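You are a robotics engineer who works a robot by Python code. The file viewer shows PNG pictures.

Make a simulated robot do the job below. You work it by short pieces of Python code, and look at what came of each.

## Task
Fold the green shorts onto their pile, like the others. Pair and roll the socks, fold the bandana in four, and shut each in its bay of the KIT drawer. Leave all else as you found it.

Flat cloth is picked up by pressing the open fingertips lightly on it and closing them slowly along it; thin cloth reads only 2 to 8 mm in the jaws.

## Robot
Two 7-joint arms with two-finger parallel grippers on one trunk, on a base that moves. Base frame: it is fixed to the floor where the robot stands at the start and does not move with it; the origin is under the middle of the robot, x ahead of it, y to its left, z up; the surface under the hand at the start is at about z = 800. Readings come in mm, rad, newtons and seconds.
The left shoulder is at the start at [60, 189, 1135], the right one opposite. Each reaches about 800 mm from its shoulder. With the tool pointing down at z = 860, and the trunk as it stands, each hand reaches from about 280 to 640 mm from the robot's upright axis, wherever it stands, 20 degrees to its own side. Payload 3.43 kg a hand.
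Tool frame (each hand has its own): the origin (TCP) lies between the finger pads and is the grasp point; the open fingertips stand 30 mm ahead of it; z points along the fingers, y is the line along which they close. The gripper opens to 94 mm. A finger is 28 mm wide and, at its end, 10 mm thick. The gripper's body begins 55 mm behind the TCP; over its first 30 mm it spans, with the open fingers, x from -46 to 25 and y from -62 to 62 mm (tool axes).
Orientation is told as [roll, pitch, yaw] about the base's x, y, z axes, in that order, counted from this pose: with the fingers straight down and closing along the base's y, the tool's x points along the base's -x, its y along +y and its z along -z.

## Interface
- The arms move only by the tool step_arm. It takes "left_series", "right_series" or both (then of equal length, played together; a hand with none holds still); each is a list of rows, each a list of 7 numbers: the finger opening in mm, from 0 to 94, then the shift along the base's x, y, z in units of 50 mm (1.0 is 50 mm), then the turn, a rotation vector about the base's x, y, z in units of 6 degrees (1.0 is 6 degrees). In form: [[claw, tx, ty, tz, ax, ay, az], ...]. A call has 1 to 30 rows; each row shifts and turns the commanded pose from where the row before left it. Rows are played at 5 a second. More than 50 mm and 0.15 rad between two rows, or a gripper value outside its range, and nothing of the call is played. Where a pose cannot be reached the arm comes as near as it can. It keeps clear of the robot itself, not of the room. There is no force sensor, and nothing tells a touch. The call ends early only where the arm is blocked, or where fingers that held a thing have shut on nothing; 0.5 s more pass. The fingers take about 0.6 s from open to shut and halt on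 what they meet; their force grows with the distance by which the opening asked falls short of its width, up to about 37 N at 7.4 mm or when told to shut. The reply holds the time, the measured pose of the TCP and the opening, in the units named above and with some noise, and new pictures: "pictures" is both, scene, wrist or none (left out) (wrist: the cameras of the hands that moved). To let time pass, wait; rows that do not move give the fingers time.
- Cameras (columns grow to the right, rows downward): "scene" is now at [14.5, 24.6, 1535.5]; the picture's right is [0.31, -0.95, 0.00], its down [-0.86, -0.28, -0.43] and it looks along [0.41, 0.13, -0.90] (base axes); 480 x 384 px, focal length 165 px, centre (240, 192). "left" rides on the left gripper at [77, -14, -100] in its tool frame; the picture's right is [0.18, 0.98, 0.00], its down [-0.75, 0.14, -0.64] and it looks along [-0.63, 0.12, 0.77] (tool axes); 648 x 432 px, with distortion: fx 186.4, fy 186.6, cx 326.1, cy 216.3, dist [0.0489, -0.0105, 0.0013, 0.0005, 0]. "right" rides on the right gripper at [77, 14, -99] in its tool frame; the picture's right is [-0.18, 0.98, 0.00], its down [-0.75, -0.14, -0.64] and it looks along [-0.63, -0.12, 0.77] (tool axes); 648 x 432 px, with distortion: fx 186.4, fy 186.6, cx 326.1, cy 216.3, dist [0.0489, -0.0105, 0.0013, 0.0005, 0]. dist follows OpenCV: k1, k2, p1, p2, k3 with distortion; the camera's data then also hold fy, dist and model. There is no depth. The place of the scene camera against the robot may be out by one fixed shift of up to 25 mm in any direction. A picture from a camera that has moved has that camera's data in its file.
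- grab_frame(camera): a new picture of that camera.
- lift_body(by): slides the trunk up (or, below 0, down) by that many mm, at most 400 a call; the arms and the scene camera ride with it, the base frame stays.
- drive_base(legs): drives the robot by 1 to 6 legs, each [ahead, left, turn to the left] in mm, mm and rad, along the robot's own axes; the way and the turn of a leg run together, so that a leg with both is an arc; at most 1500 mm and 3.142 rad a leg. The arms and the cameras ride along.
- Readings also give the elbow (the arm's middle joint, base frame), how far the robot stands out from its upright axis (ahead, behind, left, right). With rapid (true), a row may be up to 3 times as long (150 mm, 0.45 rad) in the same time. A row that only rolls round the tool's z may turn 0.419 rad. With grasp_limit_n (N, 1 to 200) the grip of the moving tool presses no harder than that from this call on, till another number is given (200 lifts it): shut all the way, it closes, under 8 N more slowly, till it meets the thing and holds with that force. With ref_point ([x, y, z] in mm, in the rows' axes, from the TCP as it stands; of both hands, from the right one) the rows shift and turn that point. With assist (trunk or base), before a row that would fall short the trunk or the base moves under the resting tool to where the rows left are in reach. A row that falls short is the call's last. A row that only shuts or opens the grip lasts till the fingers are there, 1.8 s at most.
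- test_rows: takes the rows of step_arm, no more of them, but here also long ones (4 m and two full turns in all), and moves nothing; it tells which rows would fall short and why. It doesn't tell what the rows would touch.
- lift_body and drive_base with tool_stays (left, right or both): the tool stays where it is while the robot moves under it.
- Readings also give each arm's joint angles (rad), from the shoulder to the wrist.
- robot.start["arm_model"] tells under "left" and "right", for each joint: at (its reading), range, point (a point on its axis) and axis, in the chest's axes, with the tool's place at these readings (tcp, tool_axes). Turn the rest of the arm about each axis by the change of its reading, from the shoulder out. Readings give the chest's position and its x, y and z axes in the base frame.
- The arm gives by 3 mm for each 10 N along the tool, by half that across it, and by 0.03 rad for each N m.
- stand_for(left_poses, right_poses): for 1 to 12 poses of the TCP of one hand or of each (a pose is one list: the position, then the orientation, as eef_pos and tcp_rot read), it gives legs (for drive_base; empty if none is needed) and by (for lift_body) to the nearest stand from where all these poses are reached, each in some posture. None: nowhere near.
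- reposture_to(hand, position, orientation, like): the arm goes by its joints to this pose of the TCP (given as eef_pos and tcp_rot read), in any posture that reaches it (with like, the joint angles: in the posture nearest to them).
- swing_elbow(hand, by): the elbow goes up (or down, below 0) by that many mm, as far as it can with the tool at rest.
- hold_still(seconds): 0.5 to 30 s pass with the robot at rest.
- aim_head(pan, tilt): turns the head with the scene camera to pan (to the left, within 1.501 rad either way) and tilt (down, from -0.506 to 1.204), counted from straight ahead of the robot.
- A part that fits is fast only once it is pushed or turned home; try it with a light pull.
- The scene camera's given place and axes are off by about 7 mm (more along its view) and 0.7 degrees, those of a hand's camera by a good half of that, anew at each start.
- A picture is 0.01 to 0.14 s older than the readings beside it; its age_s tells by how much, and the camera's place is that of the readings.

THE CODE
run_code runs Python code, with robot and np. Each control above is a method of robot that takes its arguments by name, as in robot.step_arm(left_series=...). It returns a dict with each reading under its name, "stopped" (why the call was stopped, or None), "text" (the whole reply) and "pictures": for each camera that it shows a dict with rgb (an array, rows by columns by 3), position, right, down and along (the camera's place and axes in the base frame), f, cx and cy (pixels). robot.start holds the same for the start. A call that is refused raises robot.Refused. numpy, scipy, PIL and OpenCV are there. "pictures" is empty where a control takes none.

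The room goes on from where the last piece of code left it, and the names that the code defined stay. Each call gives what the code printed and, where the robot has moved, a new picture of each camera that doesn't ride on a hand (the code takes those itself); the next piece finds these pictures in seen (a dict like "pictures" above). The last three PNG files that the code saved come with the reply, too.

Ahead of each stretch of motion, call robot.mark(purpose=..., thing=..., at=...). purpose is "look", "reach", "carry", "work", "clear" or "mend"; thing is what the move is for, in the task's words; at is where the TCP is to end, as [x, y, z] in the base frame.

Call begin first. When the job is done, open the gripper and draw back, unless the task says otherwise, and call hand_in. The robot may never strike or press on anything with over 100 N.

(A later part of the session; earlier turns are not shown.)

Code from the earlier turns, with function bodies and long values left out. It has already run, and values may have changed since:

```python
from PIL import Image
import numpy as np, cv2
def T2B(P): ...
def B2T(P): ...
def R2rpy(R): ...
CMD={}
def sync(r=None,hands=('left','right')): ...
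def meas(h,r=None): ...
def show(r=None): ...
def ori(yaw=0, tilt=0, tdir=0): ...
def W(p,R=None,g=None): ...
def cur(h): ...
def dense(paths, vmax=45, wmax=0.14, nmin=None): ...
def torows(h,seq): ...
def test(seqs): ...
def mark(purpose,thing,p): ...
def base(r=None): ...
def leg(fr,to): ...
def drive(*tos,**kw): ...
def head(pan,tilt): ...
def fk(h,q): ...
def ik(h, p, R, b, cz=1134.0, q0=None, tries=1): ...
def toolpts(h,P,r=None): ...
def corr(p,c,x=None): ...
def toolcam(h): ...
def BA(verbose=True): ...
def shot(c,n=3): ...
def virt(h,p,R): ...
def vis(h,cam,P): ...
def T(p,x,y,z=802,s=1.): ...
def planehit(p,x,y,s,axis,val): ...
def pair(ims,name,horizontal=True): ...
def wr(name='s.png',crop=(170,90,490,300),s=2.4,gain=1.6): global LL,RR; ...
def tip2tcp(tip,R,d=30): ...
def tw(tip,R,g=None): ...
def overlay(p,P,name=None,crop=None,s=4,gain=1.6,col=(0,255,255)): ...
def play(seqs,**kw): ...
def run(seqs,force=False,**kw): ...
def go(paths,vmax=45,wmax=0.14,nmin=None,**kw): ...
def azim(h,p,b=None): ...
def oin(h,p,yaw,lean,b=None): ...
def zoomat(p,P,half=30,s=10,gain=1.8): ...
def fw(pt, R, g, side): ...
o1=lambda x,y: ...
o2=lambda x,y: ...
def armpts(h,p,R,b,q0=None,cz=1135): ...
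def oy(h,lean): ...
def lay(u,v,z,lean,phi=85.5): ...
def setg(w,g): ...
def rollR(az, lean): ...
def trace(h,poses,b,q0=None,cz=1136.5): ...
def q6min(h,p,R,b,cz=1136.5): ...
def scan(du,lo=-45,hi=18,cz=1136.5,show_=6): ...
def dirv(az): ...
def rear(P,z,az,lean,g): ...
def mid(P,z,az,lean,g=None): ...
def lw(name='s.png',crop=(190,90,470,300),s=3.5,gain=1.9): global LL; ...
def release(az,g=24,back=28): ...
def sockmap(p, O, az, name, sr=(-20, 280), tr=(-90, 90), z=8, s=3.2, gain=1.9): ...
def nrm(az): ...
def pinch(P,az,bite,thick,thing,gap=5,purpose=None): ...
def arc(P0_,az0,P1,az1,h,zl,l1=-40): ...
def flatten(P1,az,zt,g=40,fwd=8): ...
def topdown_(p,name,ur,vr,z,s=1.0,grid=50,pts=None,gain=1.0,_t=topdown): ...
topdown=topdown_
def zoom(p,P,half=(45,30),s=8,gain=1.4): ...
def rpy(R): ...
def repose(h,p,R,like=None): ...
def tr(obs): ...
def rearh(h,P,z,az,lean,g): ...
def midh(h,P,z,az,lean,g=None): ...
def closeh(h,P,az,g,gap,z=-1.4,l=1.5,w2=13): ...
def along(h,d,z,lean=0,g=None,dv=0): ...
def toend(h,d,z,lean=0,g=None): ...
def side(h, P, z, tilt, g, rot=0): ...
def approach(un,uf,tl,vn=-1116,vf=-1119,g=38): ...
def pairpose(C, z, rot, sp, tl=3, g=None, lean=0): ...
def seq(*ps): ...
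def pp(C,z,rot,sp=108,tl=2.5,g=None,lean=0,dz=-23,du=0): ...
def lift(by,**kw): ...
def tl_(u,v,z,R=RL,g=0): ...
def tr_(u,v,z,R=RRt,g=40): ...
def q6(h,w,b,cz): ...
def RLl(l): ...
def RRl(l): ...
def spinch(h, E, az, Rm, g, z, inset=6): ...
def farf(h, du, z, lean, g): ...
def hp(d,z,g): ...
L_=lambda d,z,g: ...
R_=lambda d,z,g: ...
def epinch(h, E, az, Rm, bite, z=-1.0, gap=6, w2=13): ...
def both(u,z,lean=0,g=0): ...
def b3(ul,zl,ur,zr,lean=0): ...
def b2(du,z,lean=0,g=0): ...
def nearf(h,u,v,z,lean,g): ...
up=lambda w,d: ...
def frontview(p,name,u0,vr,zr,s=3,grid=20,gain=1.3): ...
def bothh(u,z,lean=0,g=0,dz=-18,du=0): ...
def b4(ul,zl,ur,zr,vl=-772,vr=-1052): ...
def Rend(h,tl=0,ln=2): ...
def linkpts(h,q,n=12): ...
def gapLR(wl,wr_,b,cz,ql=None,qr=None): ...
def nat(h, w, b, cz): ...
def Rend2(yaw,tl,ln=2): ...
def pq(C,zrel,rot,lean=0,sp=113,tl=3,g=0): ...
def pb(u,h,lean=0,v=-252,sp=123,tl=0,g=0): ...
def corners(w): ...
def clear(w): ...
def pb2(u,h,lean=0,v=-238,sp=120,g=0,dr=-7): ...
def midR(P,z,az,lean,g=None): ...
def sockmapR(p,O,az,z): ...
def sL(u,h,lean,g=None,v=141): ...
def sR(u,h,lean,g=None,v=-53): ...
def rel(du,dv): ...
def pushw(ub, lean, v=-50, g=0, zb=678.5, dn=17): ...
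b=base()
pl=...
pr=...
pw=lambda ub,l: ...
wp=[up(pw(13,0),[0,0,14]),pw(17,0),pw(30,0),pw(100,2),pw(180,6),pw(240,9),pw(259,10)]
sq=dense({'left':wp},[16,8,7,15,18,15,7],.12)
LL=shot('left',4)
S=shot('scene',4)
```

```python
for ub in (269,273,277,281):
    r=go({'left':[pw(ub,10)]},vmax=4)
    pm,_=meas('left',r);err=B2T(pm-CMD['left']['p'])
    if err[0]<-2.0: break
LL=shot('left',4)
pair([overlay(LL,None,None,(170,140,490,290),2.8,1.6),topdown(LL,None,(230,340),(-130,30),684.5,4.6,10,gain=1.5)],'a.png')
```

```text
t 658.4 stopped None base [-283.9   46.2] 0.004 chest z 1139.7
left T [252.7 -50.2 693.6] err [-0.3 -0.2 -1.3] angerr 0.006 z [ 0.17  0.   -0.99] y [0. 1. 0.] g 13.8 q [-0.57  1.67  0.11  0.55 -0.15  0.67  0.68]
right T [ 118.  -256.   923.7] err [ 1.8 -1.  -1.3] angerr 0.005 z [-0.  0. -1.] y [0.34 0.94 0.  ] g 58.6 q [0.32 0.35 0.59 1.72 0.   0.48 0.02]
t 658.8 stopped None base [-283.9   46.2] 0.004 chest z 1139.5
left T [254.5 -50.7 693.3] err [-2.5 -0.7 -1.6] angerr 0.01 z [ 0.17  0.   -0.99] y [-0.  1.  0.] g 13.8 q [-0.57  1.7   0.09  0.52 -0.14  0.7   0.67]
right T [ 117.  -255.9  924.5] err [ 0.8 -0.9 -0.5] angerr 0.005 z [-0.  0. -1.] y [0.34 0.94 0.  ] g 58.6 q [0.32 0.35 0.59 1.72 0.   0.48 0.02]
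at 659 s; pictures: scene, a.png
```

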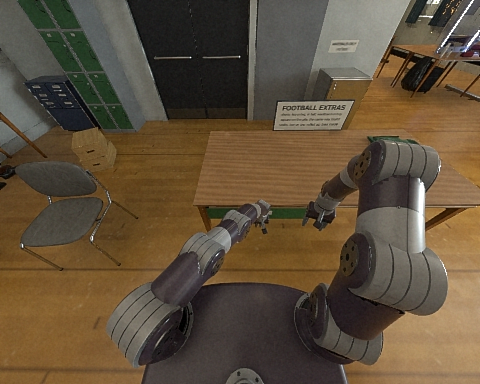

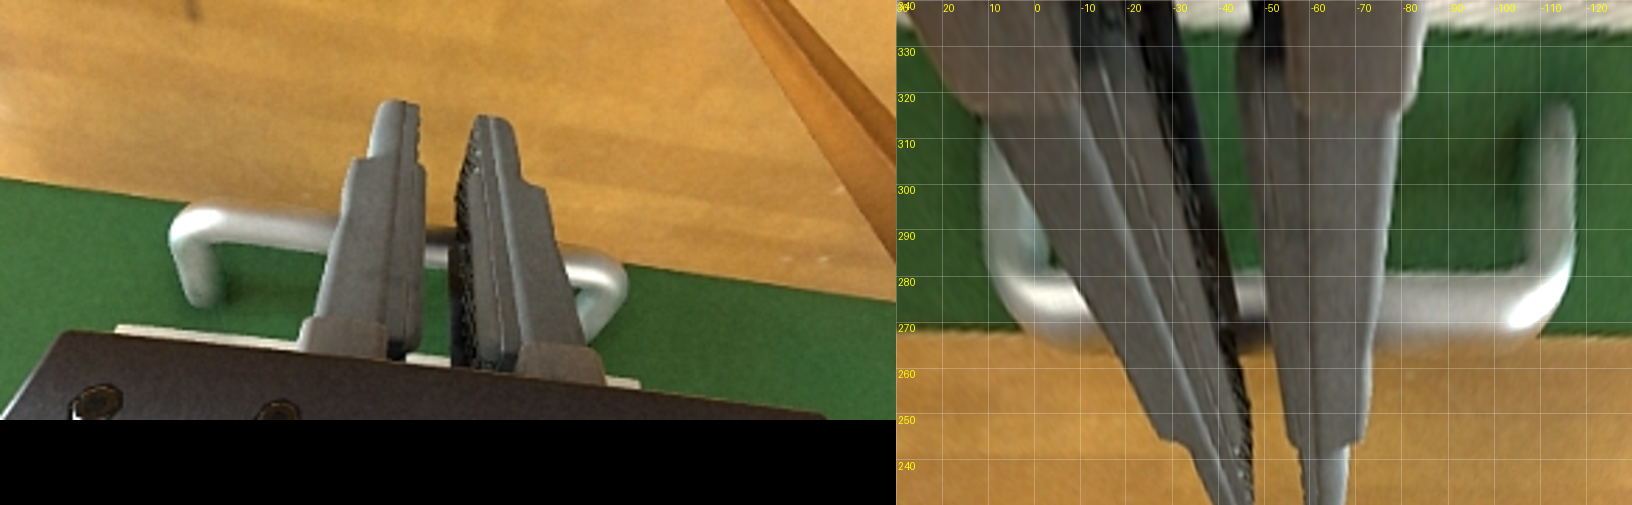

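```python
b=base()
pl=[up(pw(235,8),[0,0,6]),W([175,10,770],ori(0,2,0),50),W([b[0]+390,b[1]+170,900],ori(0,0,0),90)]
c=cur('right')
pr=[W(c[0],c[1],66),W(c[0]+[-4,30,-8],ori(-12,0,0),78),W([b[0]+390,b[1]-200,894],ori(0,0,0),90)]
sq=dense({'left':pl,'right':pr},[18,32,38],.14);print(len(sq['left']),test(sq))
mark('clear','KIT drawer',pl[-1][0])
r=run(sq)
S=shot('scene',8);LL=shot('left',4);RR=shot('right',4)
overlay(S,None,'a.png',(180,110,480,260),4.4,1.3)
pair([topdown(LL,None,(230,350),(-150,60),684.5,3.6,10,gain=1.5),topdown(RR,None,(230,350),(-150,60),678.5,3.6,10,gain=1.5)],'b.png')
topdown(S,'c.png',(620,1020),(-1380,-900),815,2,50,gain=1.4)
```

```text
14 every row is in reach
t 662.2 stopped None base [-283.8   46.2] 0.004 chest z 1139.5
left T [107.5 215.9 899.1] err [ 1.4 -0.3 -0.9] angerr 0.007 z [ 0. -0. -1.] y [ 0.  1. -0.] g 90.5 q [-0.06  0.35  0.63  1.81  0.    0.34  0.05]
right T [ 108.5 -153.7  892.7] err [ 2.4  0.1 -1.3] angerr 0.004 z [-0. -0. -1.] y [ 0.  1. -0.] g 88.8 q [ 0.03  0.35  0.67  1.78 -0.01  0.34 -0.02]
at 662 s; pictures: scene, a.png, b.png, c.png
```

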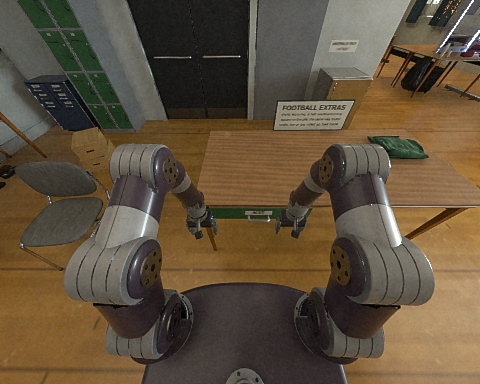

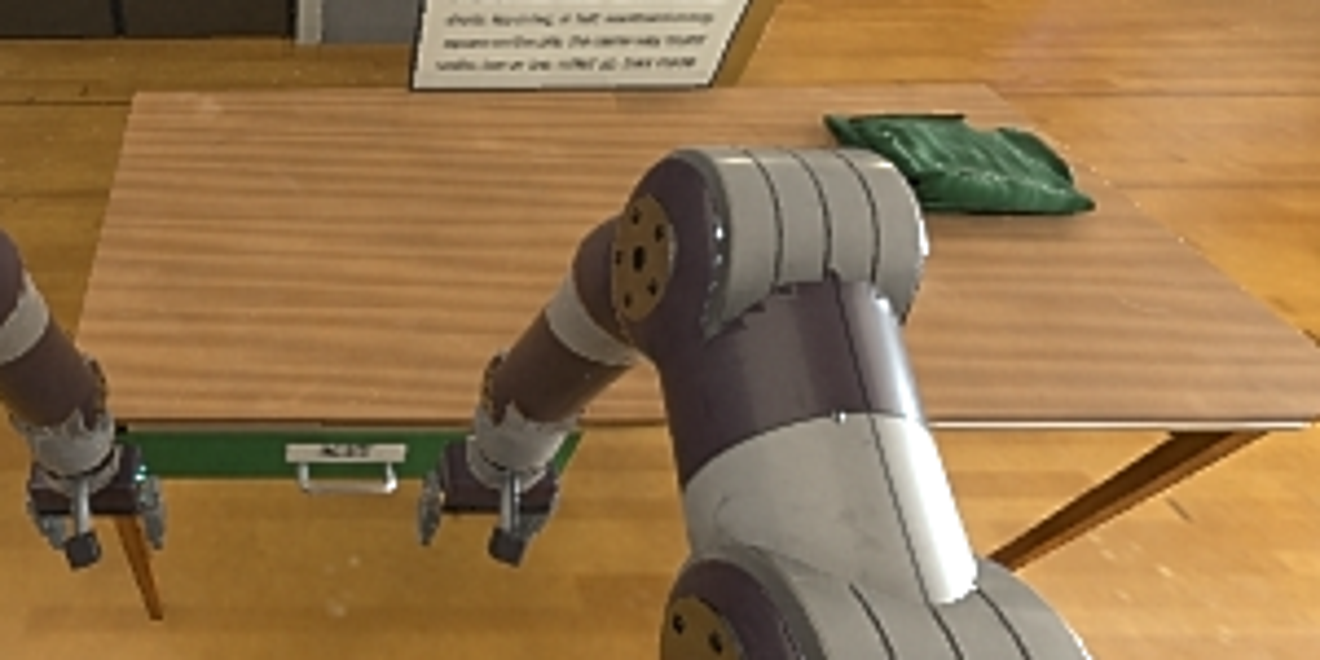

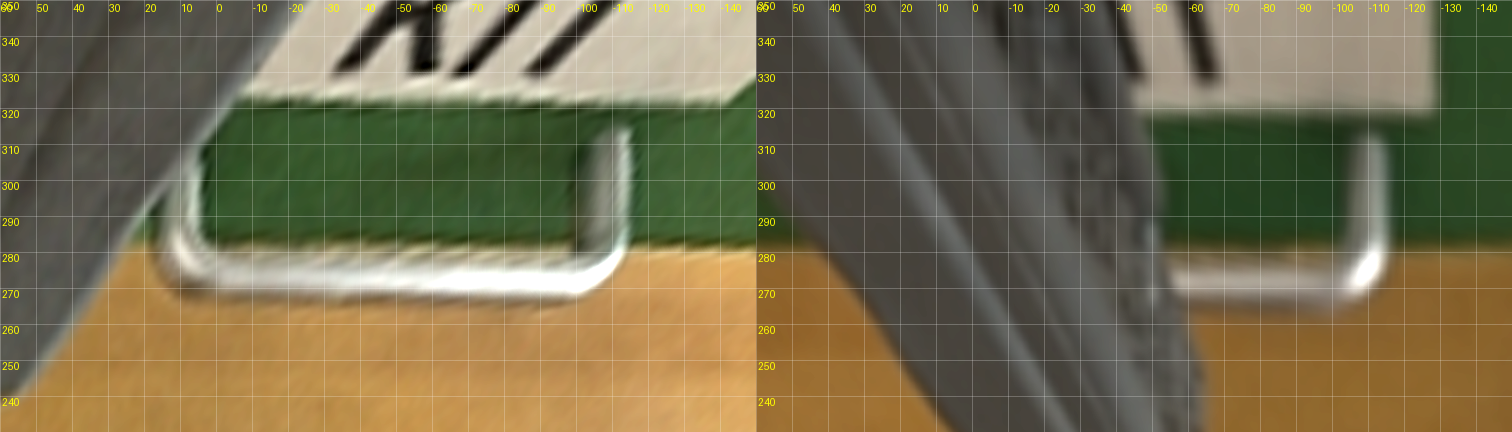

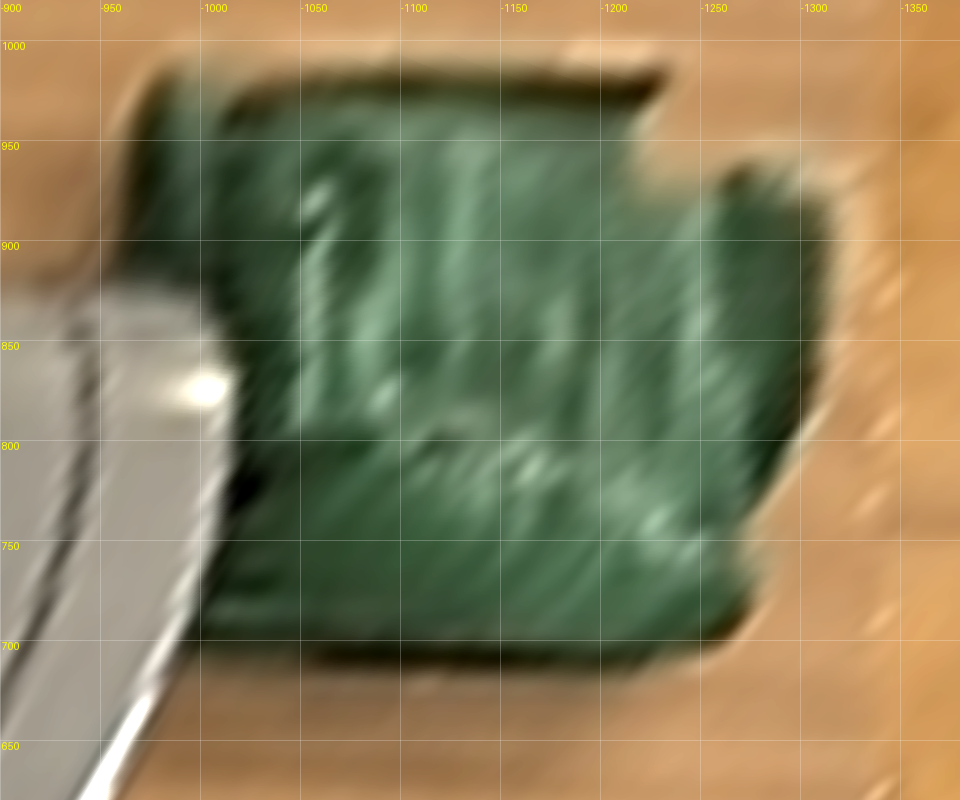

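```python
S0=corr(robot.start['pictures']['scene'],'scene')
pair([topdown(S0,None,(620,1040),(-1380,-900),825,1.7,50,gain=1.4),topdown(S,None,(620,1040),(-1380,-900),825,1.7,50,gain=1.4)],'a.png')
Image.fromarray(robot.start['pictures']['scene']['rgb'].astype(np.uint8)).resize((960,768),Image.LANCZOS).save('b.png')
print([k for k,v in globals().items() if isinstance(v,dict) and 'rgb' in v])
```

```text
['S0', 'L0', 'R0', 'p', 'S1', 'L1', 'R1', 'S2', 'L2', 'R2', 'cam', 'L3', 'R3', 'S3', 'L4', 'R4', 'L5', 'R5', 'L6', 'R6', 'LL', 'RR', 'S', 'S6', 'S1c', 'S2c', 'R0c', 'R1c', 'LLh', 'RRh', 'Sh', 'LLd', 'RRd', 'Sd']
at 662 s; pictures: a.png, b.png
```

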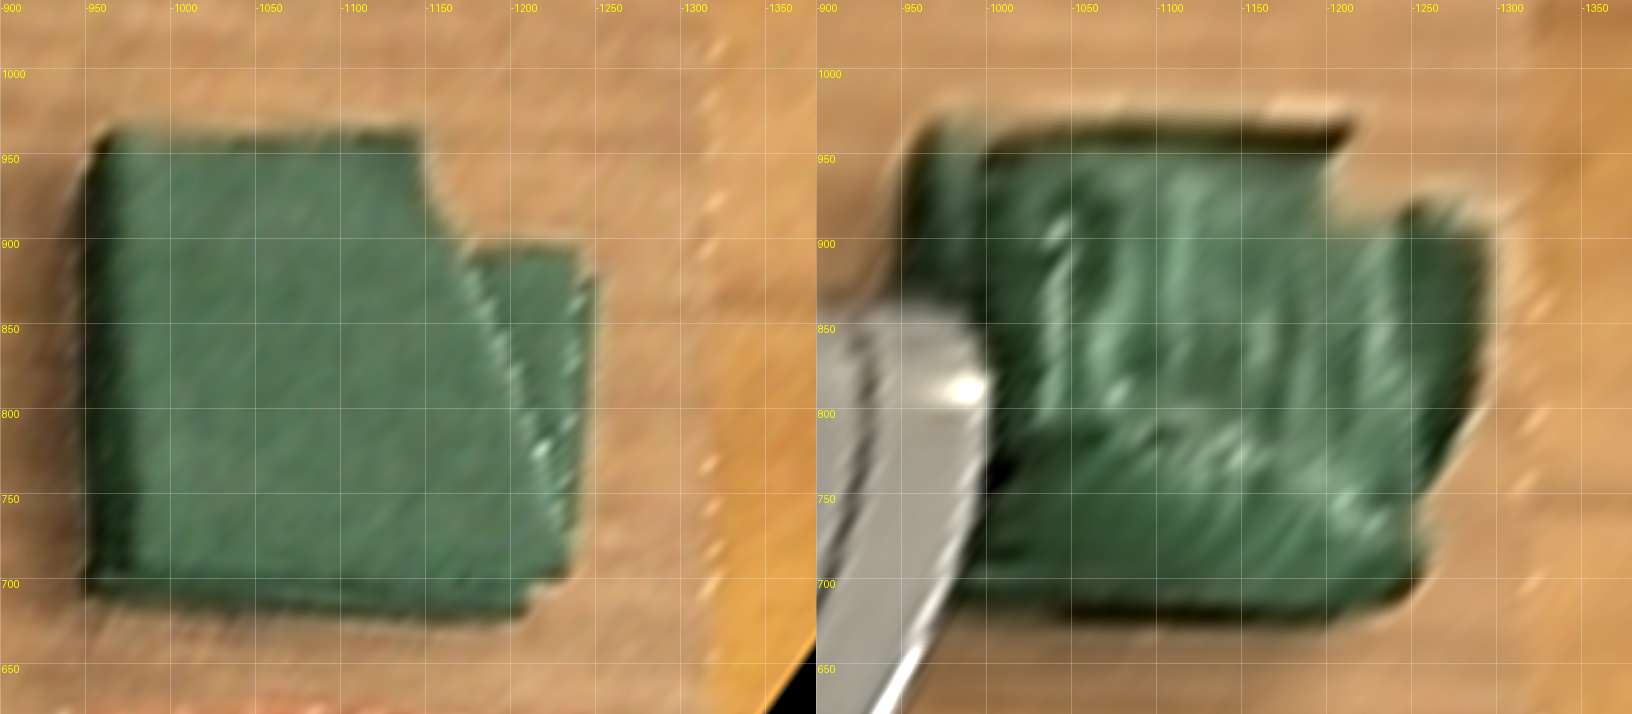

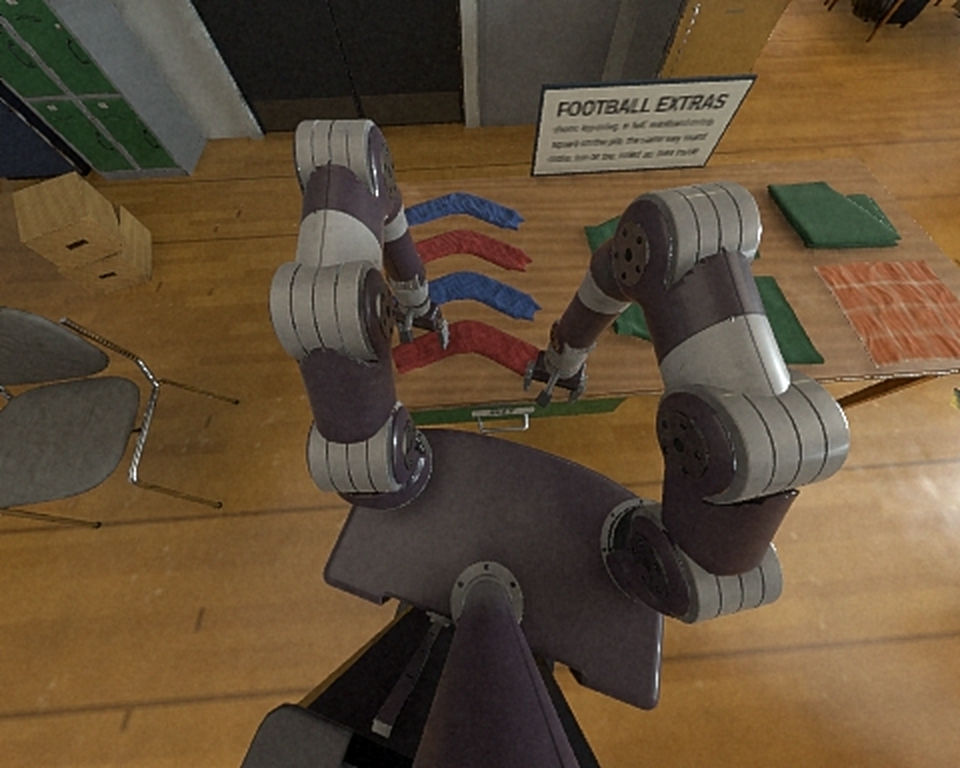

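Request:
hand_in()

```text
Handed in.
```

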